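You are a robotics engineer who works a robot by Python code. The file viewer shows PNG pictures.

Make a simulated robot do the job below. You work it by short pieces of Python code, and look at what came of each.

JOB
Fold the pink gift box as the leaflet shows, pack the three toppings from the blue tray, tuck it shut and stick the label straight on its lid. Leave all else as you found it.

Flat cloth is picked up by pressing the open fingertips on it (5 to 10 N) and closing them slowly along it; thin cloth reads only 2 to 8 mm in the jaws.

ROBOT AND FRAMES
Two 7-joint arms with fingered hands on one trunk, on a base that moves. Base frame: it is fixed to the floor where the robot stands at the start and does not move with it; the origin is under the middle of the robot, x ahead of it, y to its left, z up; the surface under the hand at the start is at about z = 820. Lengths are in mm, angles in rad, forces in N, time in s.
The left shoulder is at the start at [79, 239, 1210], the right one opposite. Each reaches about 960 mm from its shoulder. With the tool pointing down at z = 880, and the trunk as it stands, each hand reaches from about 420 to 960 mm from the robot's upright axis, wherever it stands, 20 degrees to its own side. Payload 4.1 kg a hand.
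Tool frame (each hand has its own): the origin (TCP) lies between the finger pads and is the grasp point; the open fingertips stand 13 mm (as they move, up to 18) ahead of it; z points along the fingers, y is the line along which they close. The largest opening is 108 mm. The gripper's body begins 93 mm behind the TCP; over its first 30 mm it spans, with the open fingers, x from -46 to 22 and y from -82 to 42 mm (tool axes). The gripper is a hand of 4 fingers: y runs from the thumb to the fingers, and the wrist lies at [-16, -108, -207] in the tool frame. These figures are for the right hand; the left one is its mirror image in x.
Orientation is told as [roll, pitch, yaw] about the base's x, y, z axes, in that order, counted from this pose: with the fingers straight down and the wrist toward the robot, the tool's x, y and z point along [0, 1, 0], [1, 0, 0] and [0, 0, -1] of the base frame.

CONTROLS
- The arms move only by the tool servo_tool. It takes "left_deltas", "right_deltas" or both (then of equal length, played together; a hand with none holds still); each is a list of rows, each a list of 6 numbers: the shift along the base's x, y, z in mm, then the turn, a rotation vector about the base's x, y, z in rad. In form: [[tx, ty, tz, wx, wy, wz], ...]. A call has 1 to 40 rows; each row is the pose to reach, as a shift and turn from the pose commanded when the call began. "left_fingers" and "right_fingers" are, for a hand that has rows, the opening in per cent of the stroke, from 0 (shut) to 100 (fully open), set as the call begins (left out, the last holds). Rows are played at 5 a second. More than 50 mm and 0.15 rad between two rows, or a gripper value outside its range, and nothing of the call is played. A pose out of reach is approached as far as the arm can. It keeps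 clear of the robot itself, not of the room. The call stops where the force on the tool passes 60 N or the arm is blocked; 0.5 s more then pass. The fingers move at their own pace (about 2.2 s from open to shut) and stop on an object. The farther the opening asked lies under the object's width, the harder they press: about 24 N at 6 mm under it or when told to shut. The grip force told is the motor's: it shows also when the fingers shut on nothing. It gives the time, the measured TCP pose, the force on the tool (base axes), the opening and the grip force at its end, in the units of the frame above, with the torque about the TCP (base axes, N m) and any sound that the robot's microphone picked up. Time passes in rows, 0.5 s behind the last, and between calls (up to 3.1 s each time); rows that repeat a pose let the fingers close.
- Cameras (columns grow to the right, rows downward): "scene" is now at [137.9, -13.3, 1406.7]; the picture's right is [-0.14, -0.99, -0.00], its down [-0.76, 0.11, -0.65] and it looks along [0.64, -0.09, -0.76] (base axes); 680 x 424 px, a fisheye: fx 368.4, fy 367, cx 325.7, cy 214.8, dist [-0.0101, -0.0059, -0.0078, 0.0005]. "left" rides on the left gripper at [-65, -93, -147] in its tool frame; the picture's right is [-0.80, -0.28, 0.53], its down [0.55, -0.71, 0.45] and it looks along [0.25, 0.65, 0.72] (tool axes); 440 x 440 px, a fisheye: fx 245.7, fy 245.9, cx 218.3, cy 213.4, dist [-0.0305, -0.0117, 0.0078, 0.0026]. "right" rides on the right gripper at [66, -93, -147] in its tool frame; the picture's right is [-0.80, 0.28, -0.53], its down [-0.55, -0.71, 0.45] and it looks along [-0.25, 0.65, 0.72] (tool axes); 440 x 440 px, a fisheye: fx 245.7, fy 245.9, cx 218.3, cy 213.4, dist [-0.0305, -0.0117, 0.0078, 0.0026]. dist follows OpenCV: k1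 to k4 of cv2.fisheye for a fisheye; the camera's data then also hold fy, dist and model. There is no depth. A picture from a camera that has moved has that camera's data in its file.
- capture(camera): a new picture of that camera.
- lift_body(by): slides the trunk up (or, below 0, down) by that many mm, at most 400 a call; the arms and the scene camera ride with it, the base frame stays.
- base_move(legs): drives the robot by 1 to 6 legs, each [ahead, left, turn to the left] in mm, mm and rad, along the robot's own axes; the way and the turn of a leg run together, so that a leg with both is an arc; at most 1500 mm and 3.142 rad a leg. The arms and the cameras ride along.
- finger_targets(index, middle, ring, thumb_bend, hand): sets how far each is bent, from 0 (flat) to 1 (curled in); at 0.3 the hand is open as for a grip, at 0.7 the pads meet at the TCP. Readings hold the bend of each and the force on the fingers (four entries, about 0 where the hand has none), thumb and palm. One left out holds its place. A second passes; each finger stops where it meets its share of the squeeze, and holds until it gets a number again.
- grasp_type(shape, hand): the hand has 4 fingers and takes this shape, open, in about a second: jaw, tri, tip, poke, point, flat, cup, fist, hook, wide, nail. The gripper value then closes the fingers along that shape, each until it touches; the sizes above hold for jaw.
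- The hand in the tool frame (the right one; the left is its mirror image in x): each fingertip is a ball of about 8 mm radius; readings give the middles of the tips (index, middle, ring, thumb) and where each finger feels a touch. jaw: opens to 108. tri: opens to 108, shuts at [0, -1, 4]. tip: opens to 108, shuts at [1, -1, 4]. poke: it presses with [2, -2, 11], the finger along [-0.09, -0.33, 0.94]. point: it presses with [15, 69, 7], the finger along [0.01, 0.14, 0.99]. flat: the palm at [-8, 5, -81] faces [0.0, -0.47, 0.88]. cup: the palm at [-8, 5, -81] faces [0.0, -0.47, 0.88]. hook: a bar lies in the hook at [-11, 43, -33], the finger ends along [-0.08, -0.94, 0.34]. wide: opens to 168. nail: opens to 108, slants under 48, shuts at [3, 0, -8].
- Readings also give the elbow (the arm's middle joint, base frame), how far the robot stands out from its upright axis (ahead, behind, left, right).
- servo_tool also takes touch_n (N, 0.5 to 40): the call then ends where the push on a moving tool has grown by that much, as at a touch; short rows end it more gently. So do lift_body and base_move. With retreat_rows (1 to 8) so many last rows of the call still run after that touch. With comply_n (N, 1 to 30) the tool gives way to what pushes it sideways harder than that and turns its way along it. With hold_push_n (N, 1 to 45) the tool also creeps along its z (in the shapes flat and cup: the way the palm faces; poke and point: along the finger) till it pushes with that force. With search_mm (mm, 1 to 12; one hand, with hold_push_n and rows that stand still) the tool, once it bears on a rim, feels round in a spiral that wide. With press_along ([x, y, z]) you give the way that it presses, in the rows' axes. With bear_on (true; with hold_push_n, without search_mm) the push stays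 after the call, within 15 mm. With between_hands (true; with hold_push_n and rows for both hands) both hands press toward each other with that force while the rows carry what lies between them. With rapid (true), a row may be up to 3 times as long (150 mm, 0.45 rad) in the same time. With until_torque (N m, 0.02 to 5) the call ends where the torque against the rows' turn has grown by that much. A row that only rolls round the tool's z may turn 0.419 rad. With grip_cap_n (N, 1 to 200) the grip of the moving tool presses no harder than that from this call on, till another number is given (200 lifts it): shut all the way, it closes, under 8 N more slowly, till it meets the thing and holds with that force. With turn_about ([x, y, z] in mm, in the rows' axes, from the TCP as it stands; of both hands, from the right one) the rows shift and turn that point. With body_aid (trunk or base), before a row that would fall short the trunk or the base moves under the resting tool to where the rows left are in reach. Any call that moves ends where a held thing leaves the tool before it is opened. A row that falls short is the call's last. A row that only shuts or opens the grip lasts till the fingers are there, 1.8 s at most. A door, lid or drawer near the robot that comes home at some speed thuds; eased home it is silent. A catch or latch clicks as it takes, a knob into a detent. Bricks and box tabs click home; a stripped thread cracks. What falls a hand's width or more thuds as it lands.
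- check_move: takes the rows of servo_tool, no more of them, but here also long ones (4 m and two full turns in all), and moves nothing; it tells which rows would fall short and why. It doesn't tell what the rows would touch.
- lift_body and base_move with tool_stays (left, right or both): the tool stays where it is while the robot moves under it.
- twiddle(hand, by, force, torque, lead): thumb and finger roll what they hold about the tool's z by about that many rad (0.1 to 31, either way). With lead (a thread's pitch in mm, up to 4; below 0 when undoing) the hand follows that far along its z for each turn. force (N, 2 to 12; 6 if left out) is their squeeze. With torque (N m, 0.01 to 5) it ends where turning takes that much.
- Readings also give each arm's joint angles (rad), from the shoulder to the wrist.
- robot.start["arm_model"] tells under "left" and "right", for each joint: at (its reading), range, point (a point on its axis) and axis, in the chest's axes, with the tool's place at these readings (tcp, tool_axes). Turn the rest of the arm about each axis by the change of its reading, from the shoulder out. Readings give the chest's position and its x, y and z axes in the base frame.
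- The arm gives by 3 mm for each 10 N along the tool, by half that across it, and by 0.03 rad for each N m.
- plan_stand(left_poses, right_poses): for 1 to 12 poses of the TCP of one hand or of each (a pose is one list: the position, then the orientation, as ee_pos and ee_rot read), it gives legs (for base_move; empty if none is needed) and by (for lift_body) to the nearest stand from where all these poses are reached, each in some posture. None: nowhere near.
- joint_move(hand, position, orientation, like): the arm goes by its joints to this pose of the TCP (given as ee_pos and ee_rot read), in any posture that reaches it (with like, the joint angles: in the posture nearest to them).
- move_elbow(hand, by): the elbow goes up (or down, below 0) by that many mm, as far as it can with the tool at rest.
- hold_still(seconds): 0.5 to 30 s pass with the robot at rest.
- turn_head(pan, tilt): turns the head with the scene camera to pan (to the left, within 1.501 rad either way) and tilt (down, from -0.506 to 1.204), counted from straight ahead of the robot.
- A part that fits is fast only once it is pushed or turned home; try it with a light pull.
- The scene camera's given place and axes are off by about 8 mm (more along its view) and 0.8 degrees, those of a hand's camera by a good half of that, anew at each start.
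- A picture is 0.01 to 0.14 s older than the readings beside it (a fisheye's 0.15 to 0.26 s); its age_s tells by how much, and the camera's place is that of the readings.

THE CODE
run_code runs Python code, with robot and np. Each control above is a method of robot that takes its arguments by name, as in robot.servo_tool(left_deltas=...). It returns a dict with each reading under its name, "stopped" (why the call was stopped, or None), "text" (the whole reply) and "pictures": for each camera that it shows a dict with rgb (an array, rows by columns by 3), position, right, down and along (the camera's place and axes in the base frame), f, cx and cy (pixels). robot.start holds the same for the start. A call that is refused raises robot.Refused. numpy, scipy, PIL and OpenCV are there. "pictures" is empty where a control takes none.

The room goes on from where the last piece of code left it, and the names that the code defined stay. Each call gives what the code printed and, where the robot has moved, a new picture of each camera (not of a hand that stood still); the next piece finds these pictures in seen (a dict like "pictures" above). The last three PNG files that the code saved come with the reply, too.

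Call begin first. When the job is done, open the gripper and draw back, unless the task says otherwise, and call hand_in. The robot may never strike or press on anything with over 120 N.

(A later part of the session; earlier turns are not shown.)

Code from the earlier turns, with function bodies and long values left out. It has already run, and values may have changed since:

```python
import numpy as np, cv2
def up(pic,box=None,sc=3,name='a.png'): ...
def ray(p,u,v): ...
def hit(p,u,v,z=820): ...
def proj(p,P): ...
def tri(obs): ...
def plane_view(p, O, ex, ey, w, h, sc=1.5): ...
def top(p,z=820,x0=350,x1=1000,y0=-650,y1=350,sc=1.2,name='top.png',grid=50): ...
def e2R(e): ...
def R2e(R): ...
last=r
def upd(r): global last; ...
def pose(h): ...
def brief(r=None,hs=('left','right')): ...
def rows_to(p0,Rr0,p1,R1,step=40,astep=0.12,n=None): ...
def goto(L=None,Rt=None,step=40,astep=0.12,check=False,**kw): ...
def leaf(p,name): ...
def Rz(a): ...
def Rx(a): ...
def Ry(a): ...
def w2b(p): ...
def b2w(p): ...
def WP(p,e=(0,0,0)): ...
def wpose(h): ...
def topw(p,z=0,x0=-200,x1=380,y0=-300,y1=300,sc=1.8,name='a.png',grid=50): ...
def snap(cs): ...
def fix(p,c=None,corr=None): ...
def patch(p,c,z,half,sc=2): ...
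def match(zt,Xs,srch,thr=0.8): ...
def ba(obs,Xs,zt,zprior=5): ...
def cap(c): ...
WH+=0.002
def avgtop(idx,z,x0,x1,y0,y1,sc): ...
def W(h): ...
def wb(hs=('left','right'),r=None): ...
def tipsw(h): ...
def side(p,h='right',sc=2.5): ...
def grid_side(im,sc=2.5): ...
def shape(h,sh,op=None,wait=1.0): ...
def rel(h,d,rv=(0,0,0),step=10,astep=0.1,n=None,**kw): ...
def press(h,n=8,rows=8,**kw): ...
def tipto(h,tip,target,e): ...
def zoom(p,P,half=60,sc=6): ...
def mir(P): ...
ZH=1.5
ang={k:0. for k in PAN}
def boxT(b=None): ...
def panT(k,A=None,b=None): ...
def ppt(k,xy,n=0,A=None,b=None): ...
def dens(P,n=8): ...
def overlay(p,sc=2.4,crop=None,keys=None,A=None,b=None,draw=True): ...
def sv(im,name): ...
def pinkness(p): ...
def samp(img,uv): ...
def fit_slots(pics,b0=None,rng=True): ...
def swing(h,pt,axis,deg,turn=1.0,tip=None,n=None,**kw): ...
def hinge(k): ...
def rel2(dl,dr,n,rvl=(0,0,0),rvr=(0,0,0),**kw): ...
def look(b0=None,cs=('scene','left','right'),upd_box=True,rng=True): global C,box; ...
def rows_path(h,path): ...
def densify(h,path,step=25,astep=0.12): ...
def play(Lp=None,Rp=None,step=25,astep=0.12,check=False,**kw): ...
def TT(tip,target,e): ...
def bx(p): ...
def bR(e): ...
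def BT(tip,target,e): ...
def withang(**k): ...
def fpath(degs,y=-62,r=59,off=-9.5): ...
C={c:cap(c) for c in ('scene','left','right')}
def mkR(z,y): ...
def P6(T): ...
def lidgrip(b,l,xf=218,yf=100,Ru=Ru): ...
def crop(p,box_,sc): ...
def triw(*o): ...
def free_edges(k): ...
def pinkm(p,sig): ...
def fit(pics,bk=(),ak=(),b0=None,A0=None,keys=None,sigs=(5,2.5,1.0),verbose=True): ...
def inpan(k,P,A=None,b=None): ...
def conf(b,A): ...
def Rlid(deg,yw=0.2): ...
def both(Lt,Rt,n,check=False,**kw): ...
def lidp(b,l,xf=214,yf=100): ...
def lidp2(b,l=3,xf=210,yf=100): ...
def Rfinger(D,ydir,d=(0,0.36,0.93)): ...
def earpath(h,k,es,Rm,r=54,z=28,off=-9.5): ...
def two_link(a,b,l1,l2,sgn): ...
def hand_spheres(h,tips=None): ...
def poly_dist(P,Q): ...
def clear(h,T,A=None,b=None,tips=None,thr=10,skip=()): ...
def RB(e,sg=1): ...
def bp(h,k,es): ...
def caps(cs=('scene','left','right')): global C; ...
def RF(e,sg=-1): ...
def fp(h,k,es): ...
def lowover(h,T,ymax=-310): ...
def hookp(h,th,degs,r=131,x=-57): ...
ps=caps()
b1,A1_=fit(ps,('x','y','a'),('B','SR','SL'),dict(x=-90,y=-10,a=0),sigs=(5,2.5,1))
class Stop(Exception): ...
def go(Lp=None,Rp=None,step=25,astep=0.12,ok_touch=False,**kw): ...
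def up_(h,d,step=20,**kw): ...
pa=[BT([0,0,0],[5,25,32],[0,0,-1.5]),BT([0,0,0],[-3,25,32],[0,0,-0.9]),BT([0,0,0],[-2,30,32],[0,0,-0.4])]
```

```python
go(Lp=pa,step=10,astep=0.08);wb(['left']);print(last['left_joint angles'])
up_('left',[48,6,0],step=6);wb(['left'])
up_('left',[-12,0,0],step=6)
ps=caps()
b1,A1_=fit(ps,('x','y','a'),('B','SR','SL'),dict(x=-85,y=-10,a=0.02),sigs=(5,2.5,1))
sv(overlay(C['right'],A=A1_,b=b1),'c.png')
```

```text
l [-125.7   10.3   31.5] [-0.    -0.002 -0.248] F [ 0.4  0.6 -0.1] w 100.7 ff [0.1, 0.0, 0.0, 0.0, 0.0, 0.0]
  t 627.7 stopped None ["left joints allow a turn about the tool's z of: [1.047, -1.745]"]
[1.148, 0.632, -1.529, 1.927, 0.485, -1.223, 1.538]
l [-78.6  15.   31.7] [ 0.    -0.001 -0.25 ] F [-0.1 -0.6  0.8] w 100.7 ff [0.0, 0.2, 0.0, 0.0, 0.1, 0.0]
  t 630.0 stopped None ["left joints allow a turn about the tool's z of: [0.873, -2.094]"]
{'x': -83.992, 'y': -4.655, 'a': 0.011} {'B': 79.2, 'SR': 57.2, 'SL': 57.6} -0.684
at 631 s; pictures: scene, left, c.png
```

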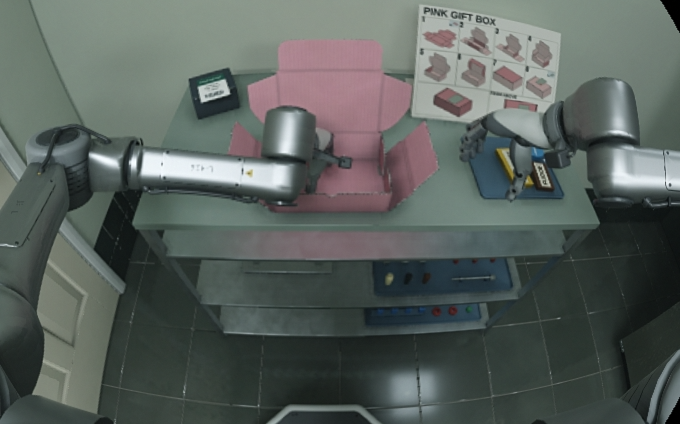

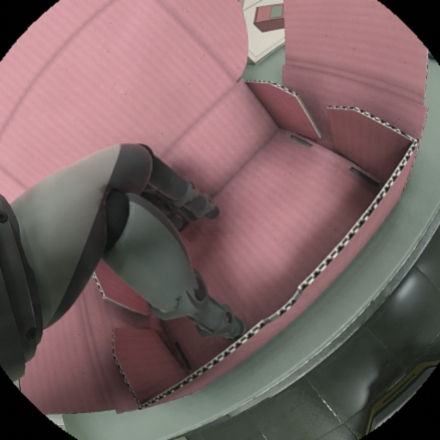

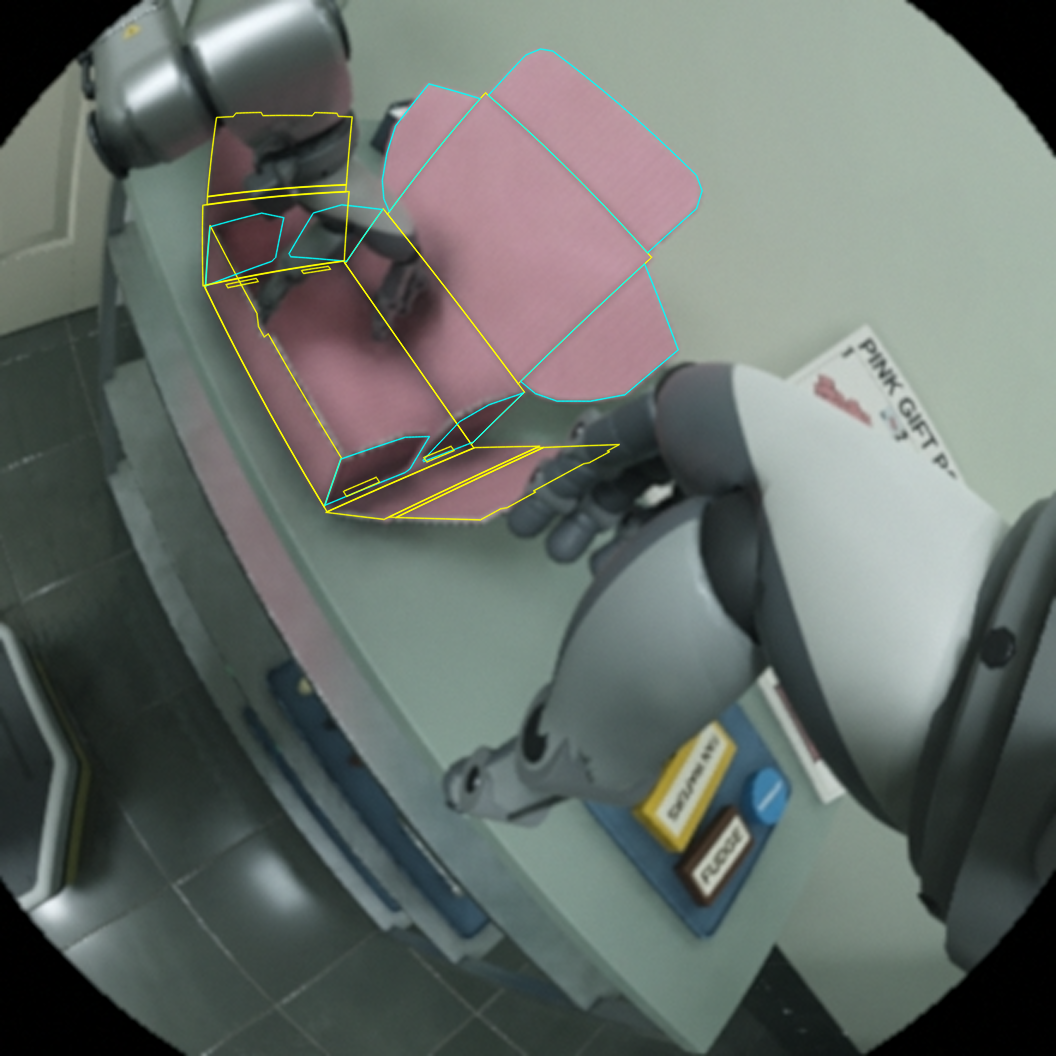

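```python
box=dict(x=-83.7,y=-4.5,a=0.011); ang.update(SL=57.5,SR=57.5,B=79.5,F=81,PL=1,IL=1,PR=1,IR=1)
def jawtips(h,d):
    y=d/2; T=np.array([[9,y,4],[-10,y,4],[-28,y,0],[1-8*max(d-17,0)/106,-y,3]],float)
    if h=='left': T[:,0]*=-1
    return T
def rollA(sd,S,phi): return withang(**{'S'+sd:S,'P'+sd:phi/2,'I'+sd:phi/2})
def rollT(h,S,phi,d=None,lever=54,x0=0,tau=None,ds=0):
    sd='L' if h=='left' else 'R'; sg=1 if h=='left' else -1
    if tau is None: tau=np.radians(np.interp(phi,[0,60,90,120,150,180],[50,50,33,15,2,0]))
    f=inpan('base',ppt('I'+sd,[x0,sg*(195+lever)],-9.5,rollA(sd,S,phi)))+[0,sg*ds,ZH]
    if d is None: d=min(90,(126.5-sg*f[1])/np.cos(tau)) if phi>=60 else 90
    Rm=mkR([0,-sg*np.sin(tau),-np.cos(tau)],[0,-sg*np.cos(tau),np.sin(tau)])
    return BT(jawtips(h,d)[1],f,Rm),d
stages=[(45,0),(57,0),(75,6),(90,14),(90,30),(90,45),(90,60),(90,75),(90,90),(90,105),(90,120),(90,135),(90,150),(90,165),(90,180)]
HL=BT([0,0,0],[-3,45,15],[0,-0.015,-1.0])
def handhand(Tl,tl,Tr,tr):
    Sl,Nl=hand_spheres('left',tl);Sr,Nr=hand_spheres('right',tr)
    Pl=Tl[0]+Sl[:,:3]@Tl[1].T;Pr=Tr[0]+Sr[:,:3]@Tr[1].T
    D=np.linalg.norm(Pl[:,None]-Pr[None],axis=-1)-Sl[:,3][:,None]-Sr[:,3][None]; i,j=np.unravel_index(D.argmin(),D.shape)
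    return int(D.min()),Nl[i],Nr[j]
print(clear('left',HL,tips=jawtips('left',96),thr=8))
for S_,ph in stages:
    T,d=rollT('right',S_,ph); A=rollA('R',max(S_,57),ph)
    print(S_,ph,int(d),np.round(T[0]),clear('right',T,A,tips=jawtips('right',d),thr=4),handhand(HL,jawtips('left',96),T,jawtips('right',d)),{k:v for k,v in clear('left',HL,A,tips=jawtips('left',96),thr=15).items() if k.endswith('R')})
RPp=[rollT('right',*s_)[0] for s_ in stages]
print(play(Rp=[(RPp[0][0]+[0,0,80],RPp[0][1])]+RPp,check=True,step=100,astep=0.3))
```

```text
{'idx_tip/base': 1, 'mid_tip/base': 1, 'ring_tip/base': 5, 'thumb_tip/base': 1, 'idx_tip/table': 4, 'mid_tip/table': 4, 'ring_tip/table': 8, 'thumb_tip/table': 3}
45 0 90 [ -91. -254.   56.] {} (194, 'idx', 'mid_tip') {}
57 0 90 [ -91. -233.   75.] {'idx/IR': 0, 'idx_tip/IR': 0, 'mid/IR': 1, 'mid_tip/IR': 0, 'ring/IR': 1, 'ring_tip/IR': 1} (179, 'idx', 'mid_tip') {}
75 6 90 [ -92. -191.   97.] {'idx/IR': 4, 'idx_tip/IR': 0, 'mid_tip/IR': 0, 'ring_tip/IR': 3} (147, 'idx', 'mid_tip') {}
90 14 90 [ -92. -149.  102.] {'idx_tip/IR': 0, 'mid_tip/IR': 0, 'ring_tip/IR': 4} (110, 'idx', 'mid_tip') {}
90 30 90 [ -92. -133.   99.] {'idx_tip/IR': 0, 'mid_tip/IR': 0} (95, 'idx', 'mid_tip') {}
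90 45 90 [ -92. -119.   92.] {'idx_tip/IR': 0, 'mid_tip/IR': 0} (79, 'idx', 'mid_tip') {}
90 60 85 [ -93. -107.   84.] {'thumb_tip/eFR': 1, 'thumb_tip/SR': 1, 'idx_tip/IR': 0, 'mid_tip/IR': 0} (65, 'idx', 'mid_tip') {}
90 75 84 [ -93. -102.   76.] {'thumb_tip/eFR': 1, 'thumb_tip/SR': 1, 'idx_tip/IR': 0, 'mid_tip/IR': 0, 'ring_tip/IR': 4} (52, 'idx', 'mid_tip') {}
90 90 81 [-93. -99.  68.] {'thumb_tip/eFR': 1, 'thumb_tip/SR': 1, 'idx_tip/IR': 0, 'mid_tip/IR': 0, 'ring_tip/IR': 4} (43, 'idx', 'mid_tip') {}
90 105 76 [-93. -98.  60.] {'thumb_tip/eFR': 0, 'thumb_tip/SR': 1, 'idx_tip/IR': 0, 'mid_tip/IR': 0, 'ring_tip/IR': 3} (37, 'idx', 'ring_tip') {}
90 120 69 [-93. -99.  52.] {'thumb/eFR': 4, 'thumb_tip/eFR': 0, 'thumb_tip/SR': 1, 'idx_tip/IR': 0, 'mid_tip/IR': 0, 'ring_tip/IR': 3} (34, 'idx', 'ring_tip') {}
90 135 61 [ -93. -101.   43.] {'thumb/eFR': 3, 'thumb_tip/eFR': 0, 'thumb/SR': 4, 'thumb_tip/SR': 0, 'idx_tip/IR': 0, 'mid_tip/IR': 0, 'ring_tip/IR': 3} (33, 'idx', 'ring') {}
90 150 51 [ -93. -105.   35.] {'thumb/eFR': 2, 'thumb_tip/eFR': -1, 'thumb/SR': 3, 'thumb_tip/SR': 0, 'idx_tip/IR': 0, 'mid_tip/IR': 0, 'ring_tip/IR': 2} (30, 'idx', 'ring') {}
90 165 39 [ -93. -111.   27.] {'thumb/eFR': 2, 'thumb_tip/eFR': 0, 'thumb/SR': 3, 'thumb_tip/SR': 0, 'idx_tip/IR': 0, 'mid_tip/IR': 0, 'ring_tip/IR': 1} (36, 'idx', 'ring') {}
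90 180 26 [ -92. -118.   22.] {'thumb/eFR': 3, 'thumb_tip/eFR': 0, 'thumb/SR': 3, 'thumb_tip/SR': 0, 'idx_tip/IR': 0, 'mid/IR': 3, 'mid_tip/IR': 0, 'ring_tip/IR': 0} (47, 'idx', 'ring') {}
every row is in reach
at 631 s; pictures: scene
```

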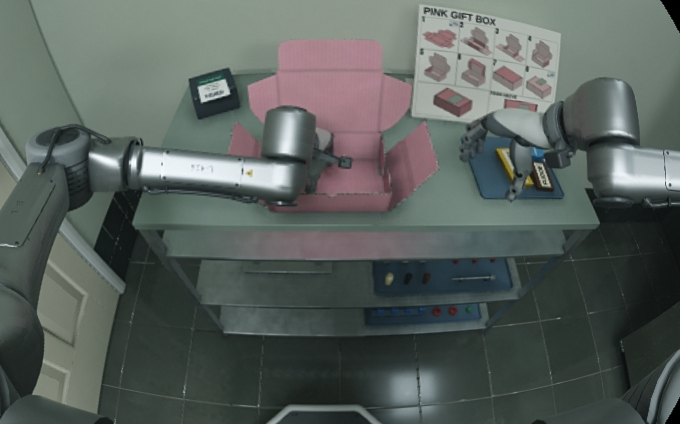

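```python
go(Lp=[BT([0,0,0],[-3,40,32],[0,-0.015,-0.6]),BT([0,0,0],[-3,45,24],[0,-0.015,-1.0])],step=10,astep=0.08,left_fingers=75)
up_('left',[0,0,-6],step=6); press('left',25,rows=10);wb(['left'])
T0=rollT('right',57,0)[0]
go(Rp=[(T0[0]+[0,-25,90],T0[1])],step=25,right_fingers=70);print(last['right_fingertips'],b2w(last['right_elbow']),last['right_joint angles'])
go(Rp=[(T0[0]+[0,-20,0],T0[1]),T0],step=12);wb(['right']);print(b2w(last['right_elbow']))
for s_ in [(75,6),(90,14),(90,30),(90,45)]:
    go(Rp=[rollT('right',*s_)[0]],step=6);wb(['right'])
ps=caps()
b1,A1_=fit(ps,('x','y','a'),('B','SR','PR','IR'),box,rollA('R',90,45),sigs=(2.5,1))
sv(overlay(C['left'],A=rollA('R',90,45)),'b.png');sv(overlay(C['right'],A=rollA('R',90,45)),'c.png')
```

```text
l [-85.1  36.8  14.6] [ 0.015 -0.013 -0.991] F [ 0.8  0.4 25.8] w 80.7 ff [2.7, 5.4, 0.0, 0.0, 18.3, 0.1]
  t 636.9 stopped None ["left joints allow a turn about the tool's z of: [0.175, -2.793]"]
[[8.0, 45.9, 3.6], [-9.9, 45.6, 4.6], [-27.2, 45.8, -0.5], [-4.7, -45.9, 3.3]] [-410.69832138 -491.9145749   268.8       ] [0.756, 0.911, -0.456, 1.117, 2.559, -1.48, -1.468]
r [ -92.5 -234.6   74.5] [-0.003 -0.871  1.583] F [-0.6 -0.3 -0.5] w 75.6 ff [0.0, 0.0, 0.0, 0.0, 0.1, 0.0]
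  t 643.4 stopped None ["right joints allow a turn about the tool's z of: [2.443, -0.698]"]
[-404.16256622 -449.33002483  210.        ]
r [ -91.1 -191.1   96.4] [ 0.    -0.872  1.582] F [ 0.4  0.1 -0.1] w 75.4 ff [0.1, 0.5, 0.0, 0.1, 0.0, 0.0]
  t 645.5 stopped None ["right joints allow a turn about the tool's z of: [2.269, -1.745]"]
r [ -93.8 -147.9  102.1] [-0.004 -0.872  1.583] F [-0.4 -0.5 -0.3] w 76.0 ff [0.6, 0.0, 0.0, 0.0, 0.0, 0.1]
  t 647.5 stopped None ["right joints allow a turn about the tool's z of: [2.269, -1.92]"]
r [ -91.  -134.    99.9] [ 0.011 -0.877  1.574] F [ 0.7 -1.1 -0.2] w 75.1 ff [0.8, 0.6, 0.0, 0.0, 0.0, 0.0]
  t 648.6 stopped None ["right joints allow a turn about the tool's z of: [2.269, -1.92]"]
r [ -91.8 -119.1   92.1] [-0.002 -0.87   1.582] F [ 0.2 -2.5  1.8] w 75.1 ff [0.0, 1.9, 0.0, 0.1, 0.0, 0.0]
  t 649.7 stopped None ["right joints allow a turn about the tool's z of: [2.269, -1.92]"]
{'x': -82.834, 'y': -5.254, 'a': 0.013} {'B': 79.4, 'SR': 93.2, 'PR': 34.2, 'IR': 6.6} -0.437
at 650 s; pictures: scene, right, left, b.png, c.png
```

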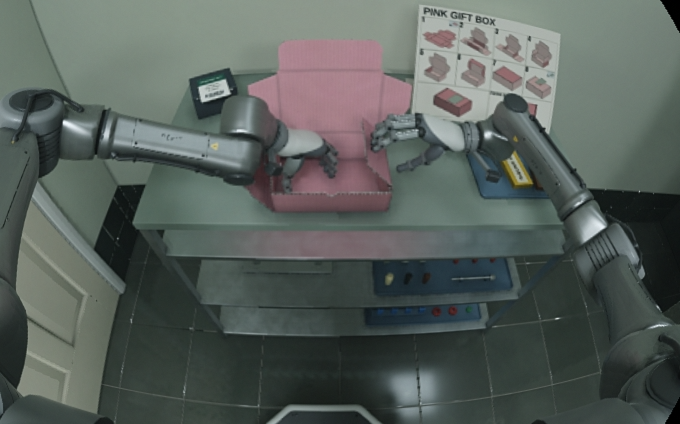

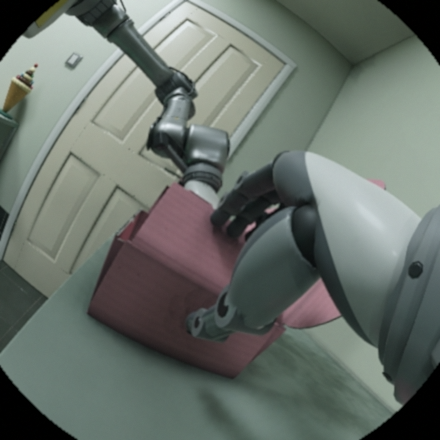

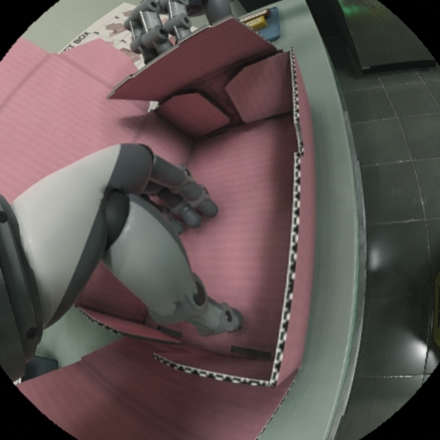

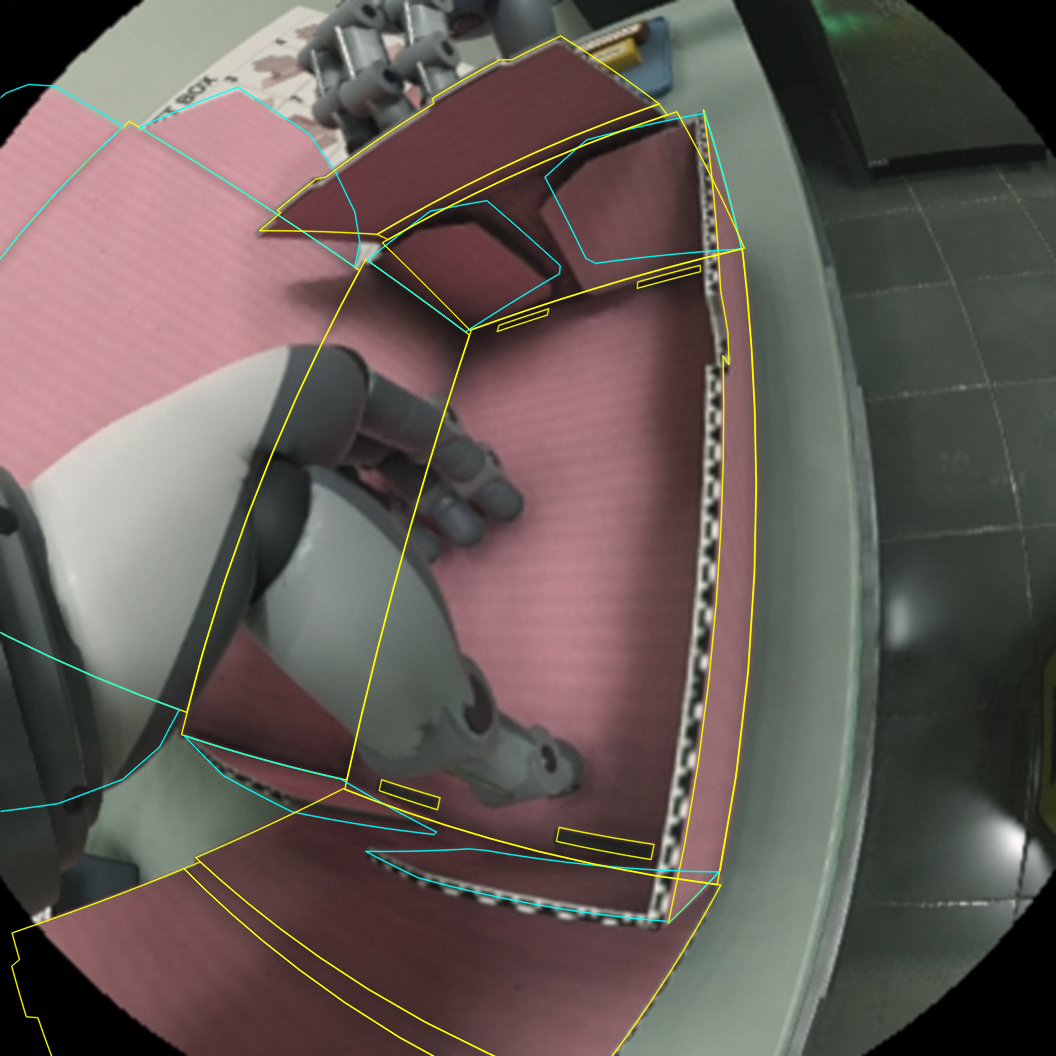

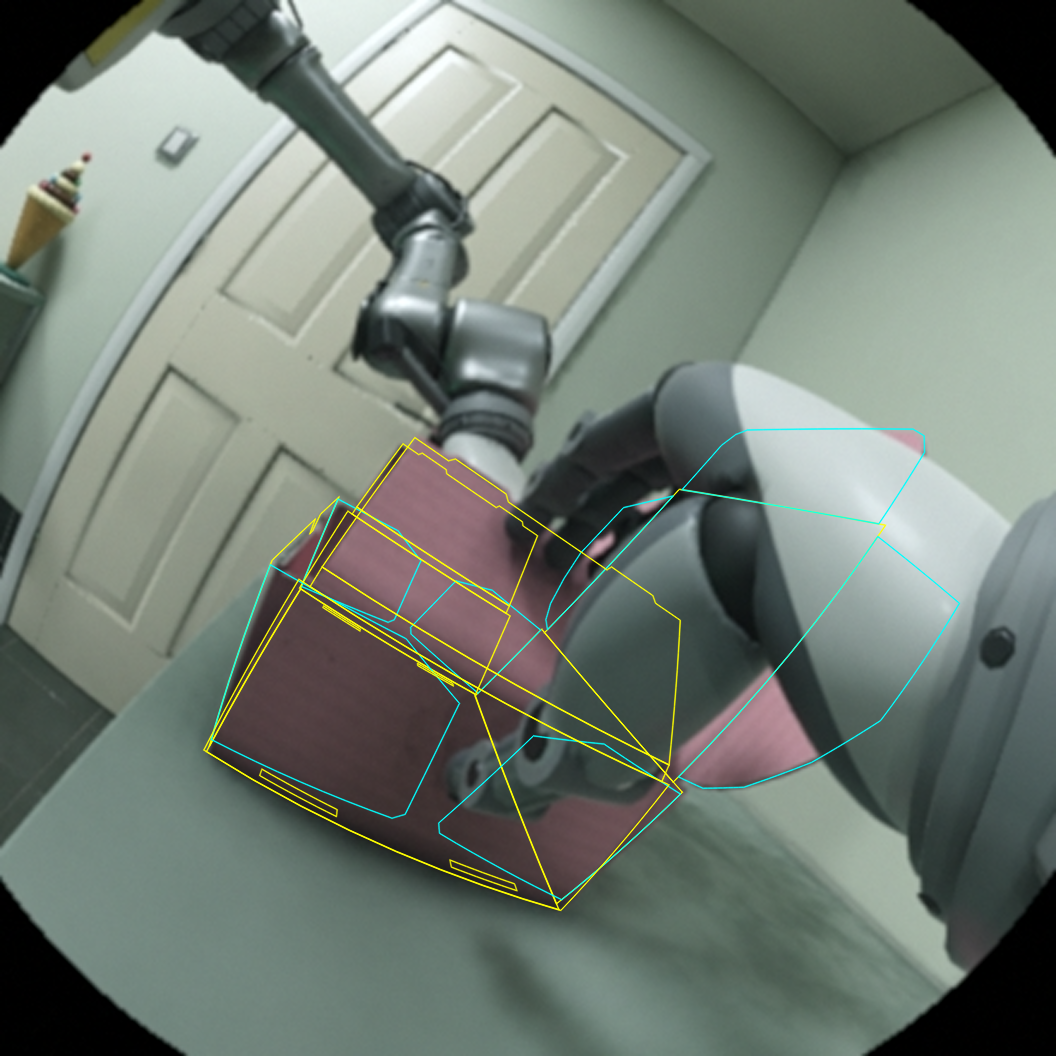

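```python
def pct(d): return float(np.clip((d-16)/1.08,0,100))
def rollstep(h,ph,d=None,**kw):
    T,d0=rollT(h,90,ph,d=d,**kw); a={('Lp' if h=='left' else 'Rp'):[T]}
    if d is not None: a[h+'_fingers']=pct(d)
    go(**a,step=3,astep=0.04)
    sd='L' if h=='left' else 'R'
    tp=inpan('base',tipsw(h))+[0,0,ZH]
    print(ph,'w',last[h+'_grip_width'],'ff',last[h+'_finger forces'],'F',np.round(Rz(-WH)@last[h+'_contact_force'],1),'mid',np.round(tp[1,1:]),'th',np.round(tp[3,1:]),[l for l in last['text'].split('\n') if 'sound' in l.lower() or 'click' in l.lower()])
for ph,d in [(60,86),(75,86),(90,82),(105,77),(120,70)]:
    rollstep('right',ph,d)
ps=caps()
sv(overlay(C['left'],A=rollA('R',90,120)),'b.png');sv(overlay(C['right'],A=rollA('R',90,120)),'c.png')
```

```text
60 w 72.0 ff [0.0, 2.1, 0.0, 0.0, 0.0, 0.1] F [ 0.1 -2.   1.8] mid [-72. 115.] th [-127.   50.] []
75 w 72.6 ff [0.1, 1.8, 0.0, 0.0, 0.1, 0.0] F [-0.3  0.1  2. ] mid [-61. 102.] th [-127.   46.] []
90 w 67.3 ff [0.0, 1.8, 0.1, 0.1, 0.0, 0.1] F [-1.  -0.   1.5] mid [-60.  88.] th [-131.   44.] []
105 w 62.0 ff [0.8, 2.1, 0.0, 0.1, 0.1, 0.0] F [-0.7 -0.8  3. ] mid [-55.  71.] th [-127.   41.] []
120 w 49.9 ff [0.7, 1.4, 0.6, 0.0, 2.4, 0.0] F [ 1.3 -0.8  4.5] mid [-60.  56.] th [-124.   40.] []
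at 658 s; pictures: scene, right, b.png, c.png
```

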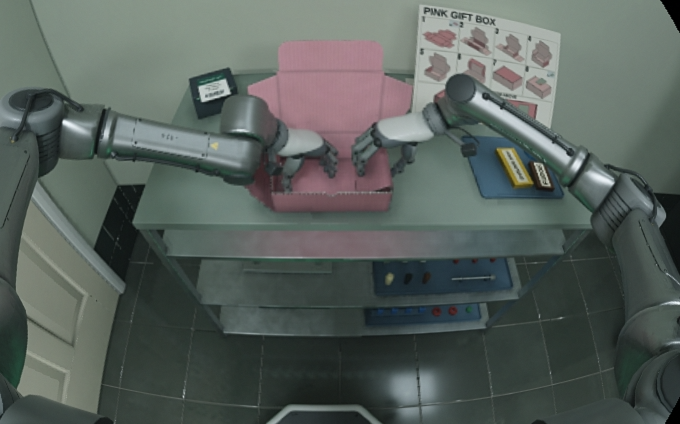

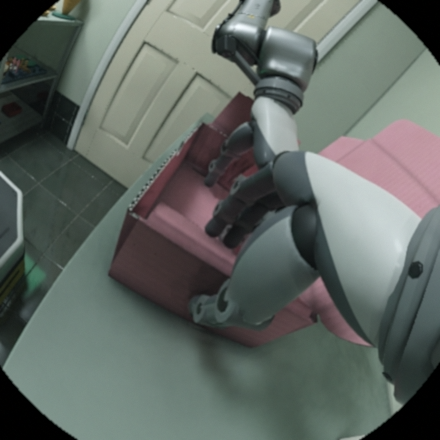

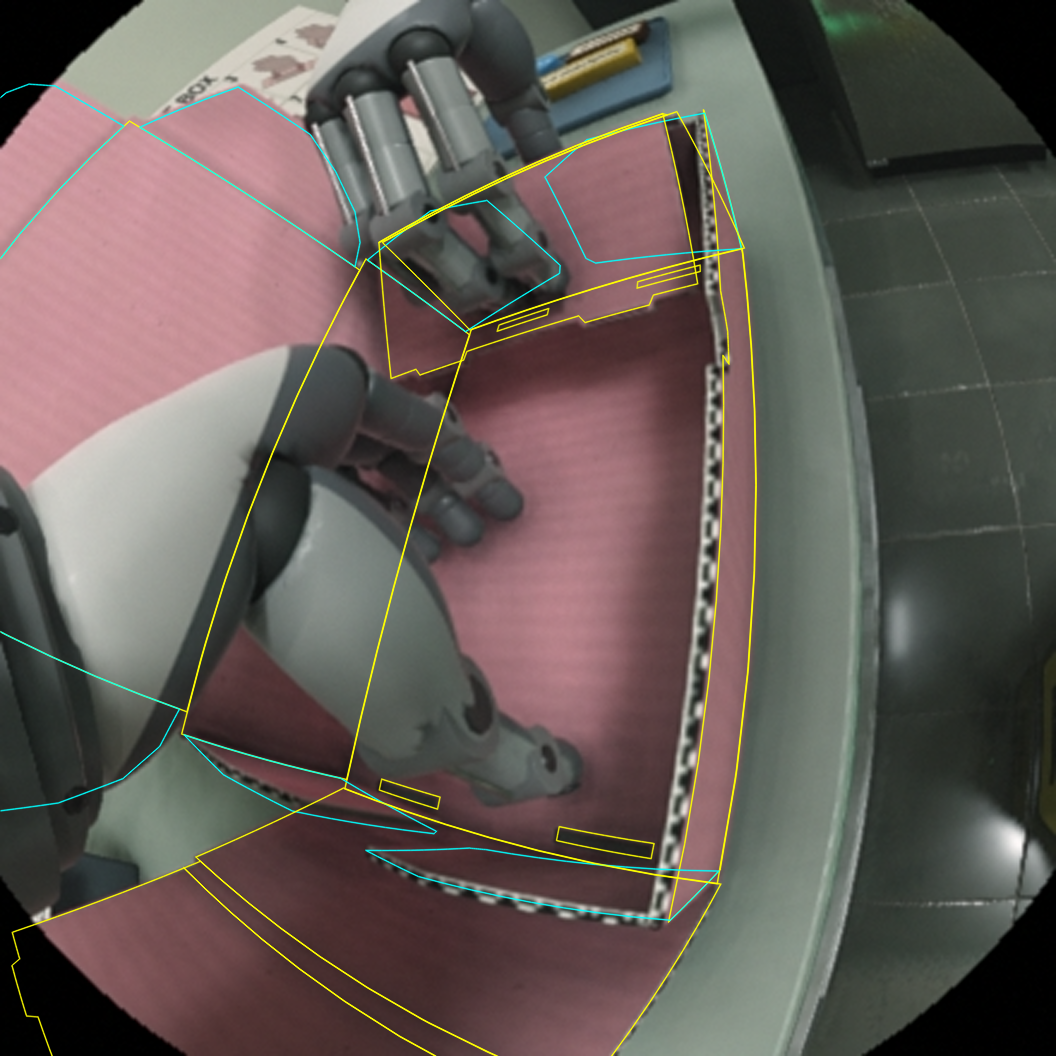

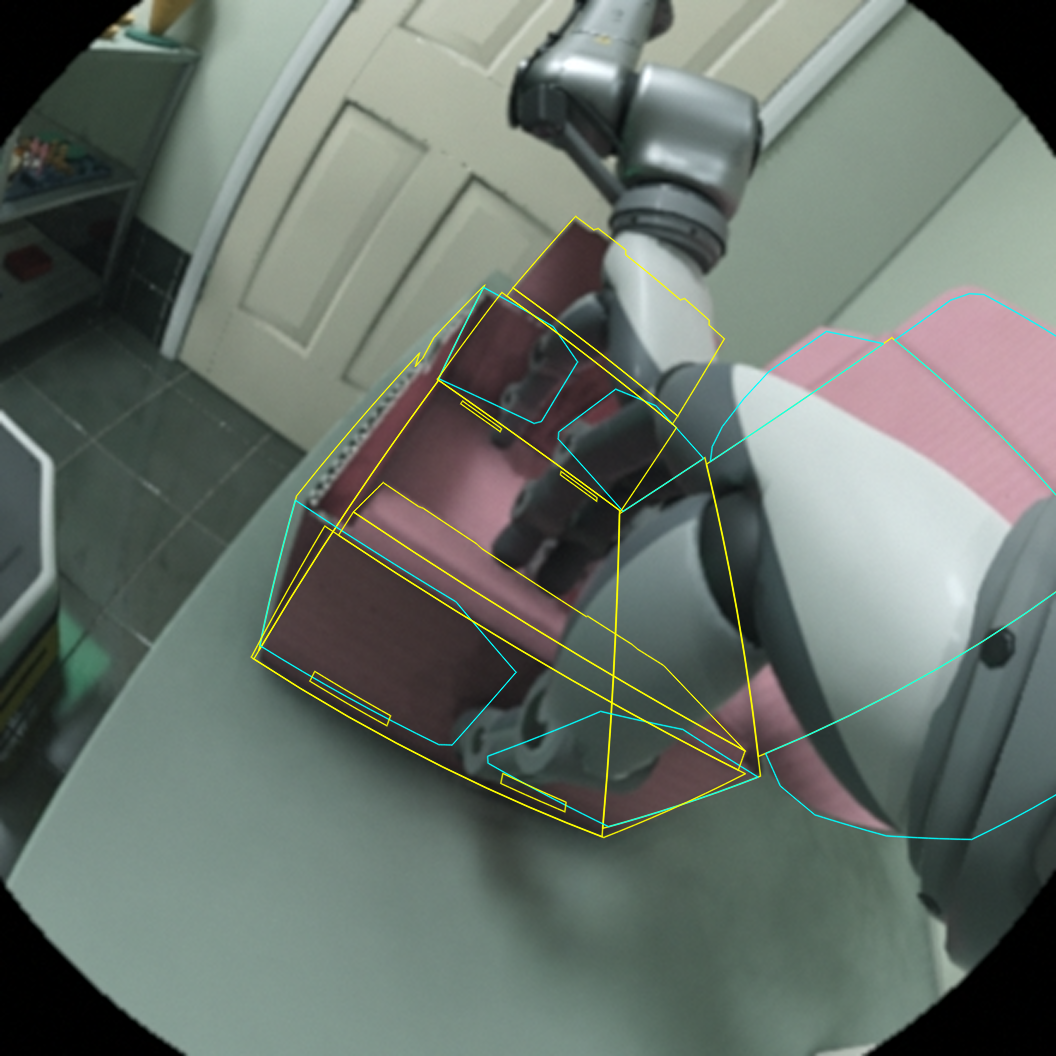

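```python
for ph,d in [(135,61),(150,51),(163,40)]:
    rollstep('right',ph,d);print(last['stopped'],last['right_grasp_force'])
ps=caps()
sv(overlay(C['left'],A=rollA('R',90,163)),'b.png');sv(overlay(C['left'],4,(170,20,330,180),draw=False),'c.png')
```

```text
135 w 43.6 ff [3.2, 2.5, 1.1, 0.1, 2.4, 0.0] F [-0.4 -0.6  8.4] mid [-67.  45.] th [-126.   37.] []
None 2.3
150 w 43.6 ff [6.6, 5.8, 3.1, 0.0, 2.9, 0.1] F [-1.5  2.3 17.7] mid [-64.  38.] th [-123.   36.] []
None 4.8
l [-87.3  39.9  14.2] [ 0.012 -0.015 -0.995] F [ 1.9  0.3 25.8] w 78.7 ff [0.0, 8.0, 0.0, 0.0, 17.6, 0.0]
r [ -91.9 -105.3   38.6] [-0.005 -0.043  1.588] F [-1.8 12.  32.3] w 45.3 ff [15.2, 10.9, 3.7, 0.1, 0.3, 0.0]
  t 662.1 stopped None ["right joints allow a turn about the tool's z of: [2.443, -2.443]"]
Traceback (most recent call last):
  File "code74", line 3, in <module>
    rollstep('right',ph,d);print(last['stopped'],last['right_grasp_force'])
    ~~~~~~~~^^^^^^^^^^^^^^
  File "code73", line 6, in rollstep
    go(**a,step=3,astep=0.04)
    ~~^^^^^^^^^^^^^^^^^^^^^^^
  File "code69", line 27, in go
    if e>8: wb(); raise Stop(f'{h} off by {e:.1f}')
                  ^^^^^^^^^^^^^^^^^^^^^^^^^^^^^^^^^
Stop: right off by 11.3
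at 662 s; pictures: scene, right
```

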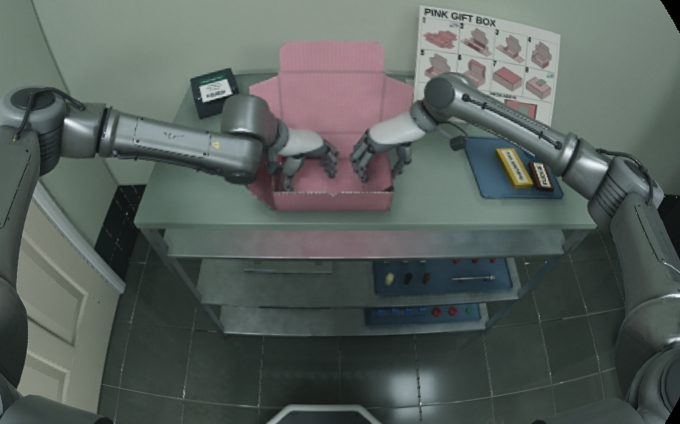

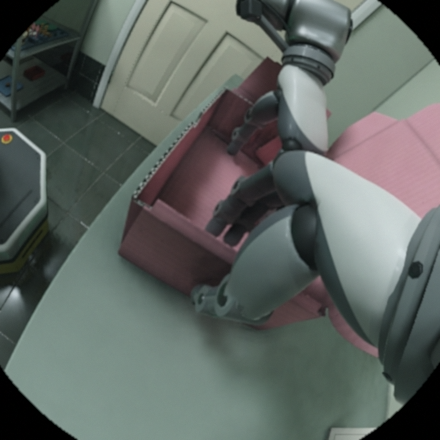

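```python
Cj=cap('left');Cjr=cap('right')
print([l for l in last['text'].split('\n') if 'touch' in l or 'feel' in l])
rel('right',[0,2,9],step=3);wb();print(inpan('base',tipsw('right'))+[0,0,ZH])
ps=caps()
sv(overlay(Cj,5,(140,10,320,190),draw=False),'a.png')
sv(overlay(C['left'],5,(140,10,320,190),A=rollA('R',90,138)),'b.png');sv(overlay(C['right'],4,(100,150,340,350),draw=False),'c.png')
```

```text
['left_touch: [-, [9.0, 50.4, 12.5], -, [1.4, -53.4, 10.6]]', 'right_touch: [[8.8, 29.0, 7.3], [-5.6, 33.3, 11.9], [-28.1, 26.9, 4.2], -]']
l [-87.   39.3  14.1] [ 0.009 -0.011 -0.992] F [ 1.2  0.9 26.2] w 78.7 ff [0.8, 8.1, 0.1, 0.0, 17.4, 0.1]
r [ -91.1 -105.7   39.6] [-0.    -0.025  1.586] F [-2.4  9.5 18. ] w 46.2 ff [10.6, 6.7, 2.0, 0.0, 0.3, 0.0]
  t 663.4 stopped None ["right joints allow a turn about the tool's z of: [2.443, -2.443]"]
[[ -17.60646721  -68.63549051   37.01097807]
 [   1.88303318  -66.09679678   34.77169054]
 [  17.49696283  -69.37767479   40.58985521]
 [  -8.0694109  -125.00827083   36.80074996]]
at 664 s; pictures: scene, a.png, b.png, c.png
```

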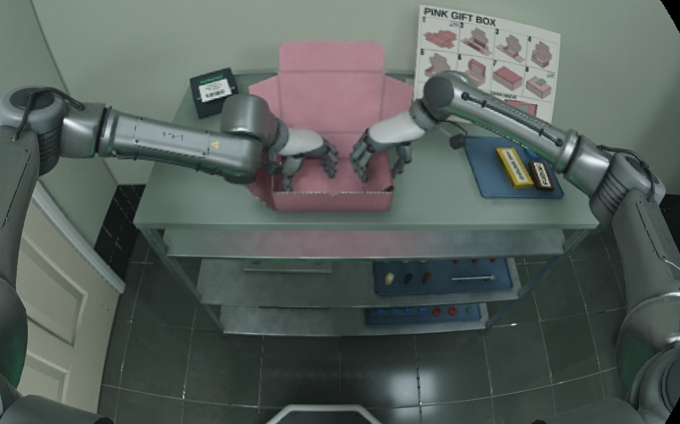

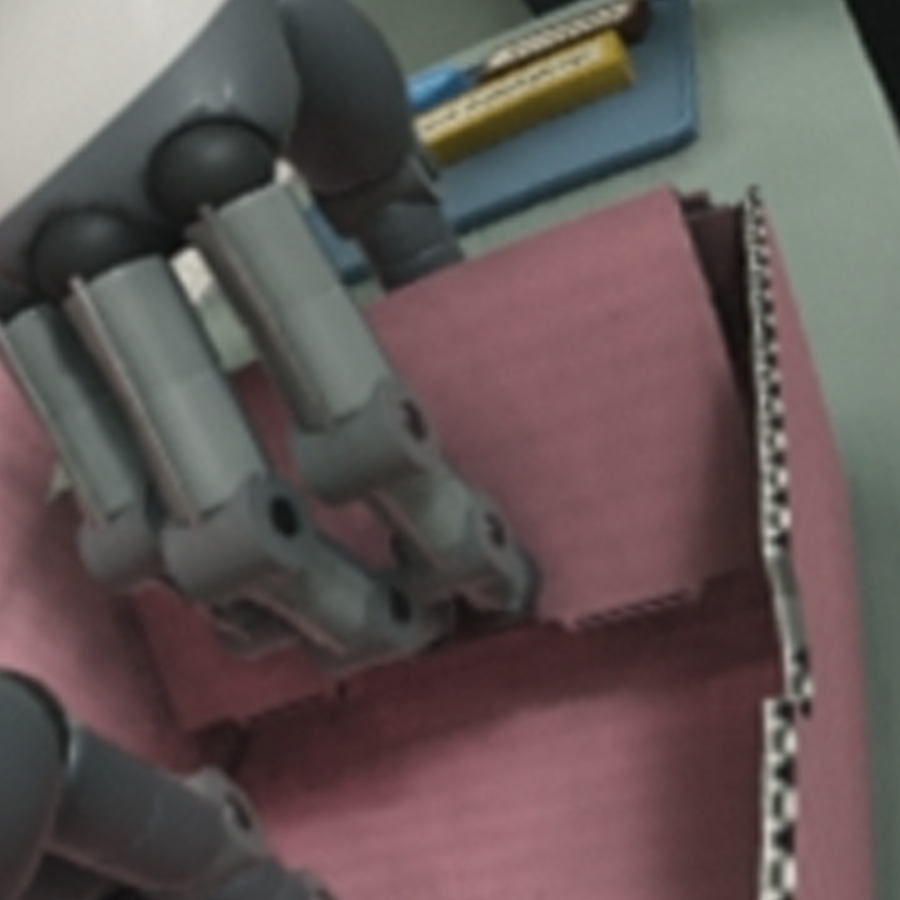

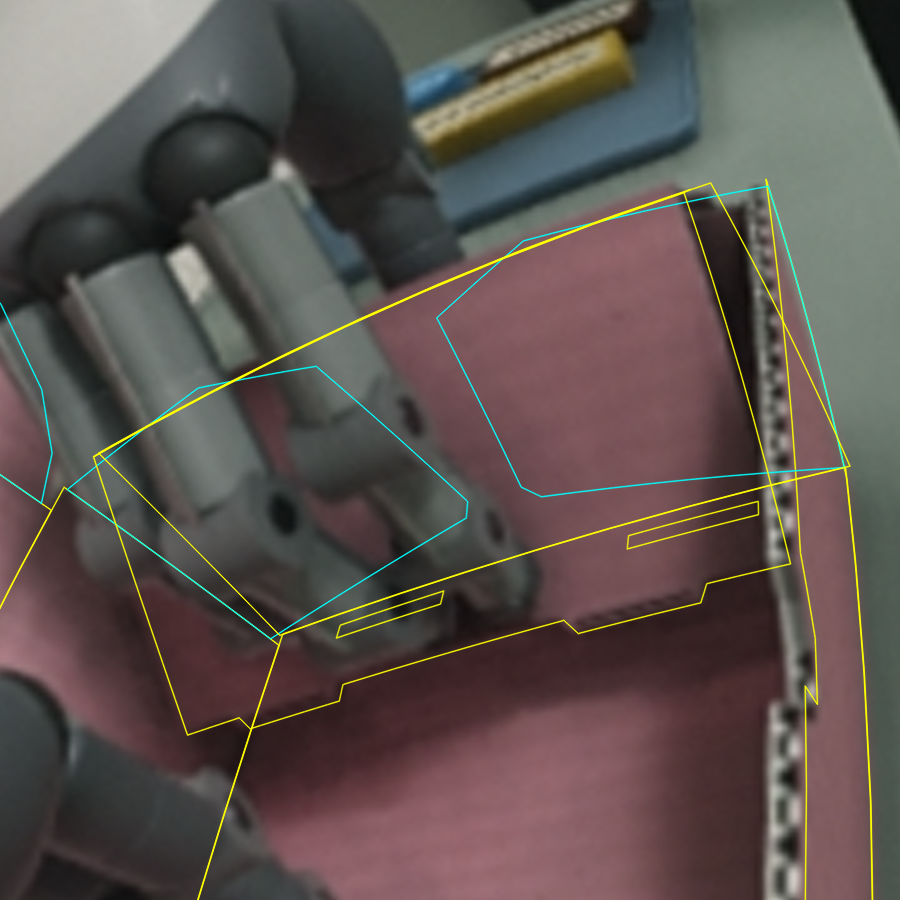

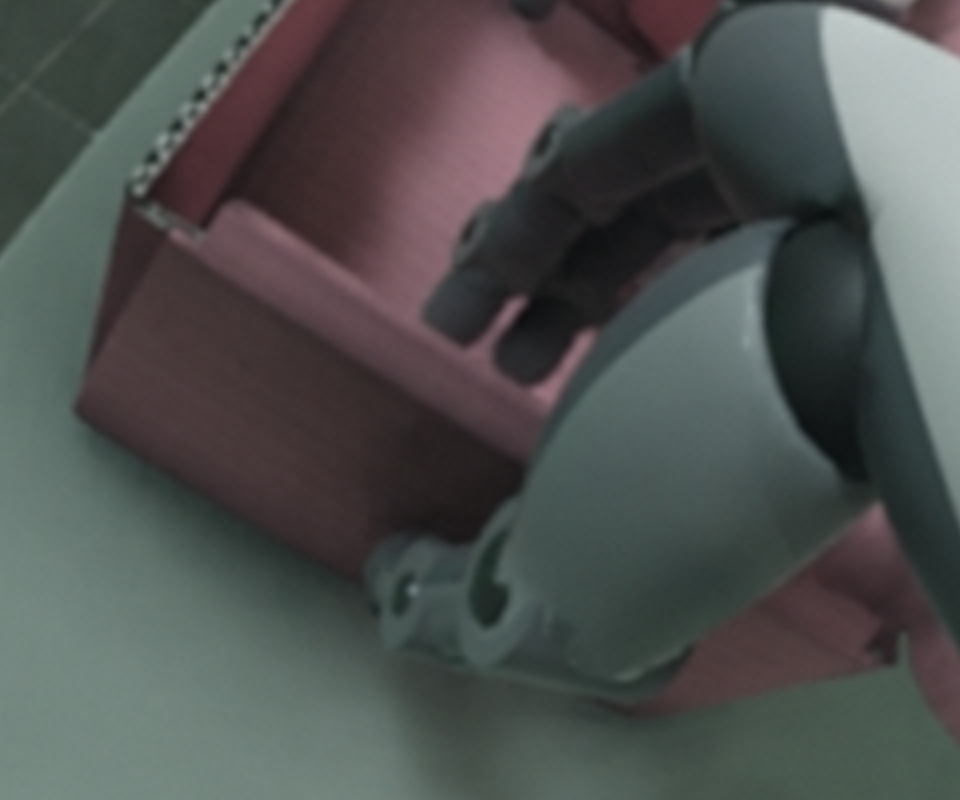

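```python
rel('right',[0,3,8],step=3);wb(['right'])
for ph,d in [(120,70),(105,77),(90,82),(75,86)]:
    rollstep('right',ph,d)
    if ph in (105,): Ck=caps()[1]
ps=caps()
sv(overlay(Ck,5,(140,10,320,190),draw=False),'a.png')
sv(overlay(C['left'],5,(140,10,320,190),draw=False),'b.png')
A_=rollA('R',90,75);A_.update(F=88,B=86,eFR=95,eBR=95)
sv(overlay(C['left'],5,(140,10,320,190),A=A_),'c.png')
b1,A1_=fit(ps,('x','y','a'),('B',),box,A_,sigs=(2.5,1))
```

```text
r [ -91.1 -104.9   40. ] [ 0.007 -0.012  1.583] F [0.6 5.8 6.8] w 44.5 ff [6.5, 3.0, 0.6, 0.0, 0.4, 0.0]
  t 665.0 stopped None ["right joints allow a turn about the tool's z of: [2.443, -2.443]"]
120 w 53.1 ff [0.3, 0.2, 0.0, 0.1, 0.6, 0.1] F [ 0.4 -0.6  0.1] mid [-62.  54.] th [-129.   40.] []
105 w 62.9 ff [0.1, 0.0, 0.0, 0.0, 1.4, 0.0] F [-0.5 -1.6  0.1] mid [-57.  71.] th [-129.   40.] []
90 w 67.8 ff [0.0, 0.0, 0.0, 0.0, 1.1, 0.0] F [-0.3 -1.7 -0.3] mid [-58.  87.] th [-129.   41.] []
75 w 69.8 ff [0.0, 0.0, 0.0, 0.1, 1.3, 0.0] F [ 0.6 -1.1 -0.4] mid [-62. 100.] th [-127.   44.] []
{'x': -82.717, 'y': -4.386, 'a': 0.011} {'B': 81.5} -0.378
at 672 s; pictures: scene, right, a.png, b.png, c.png
```

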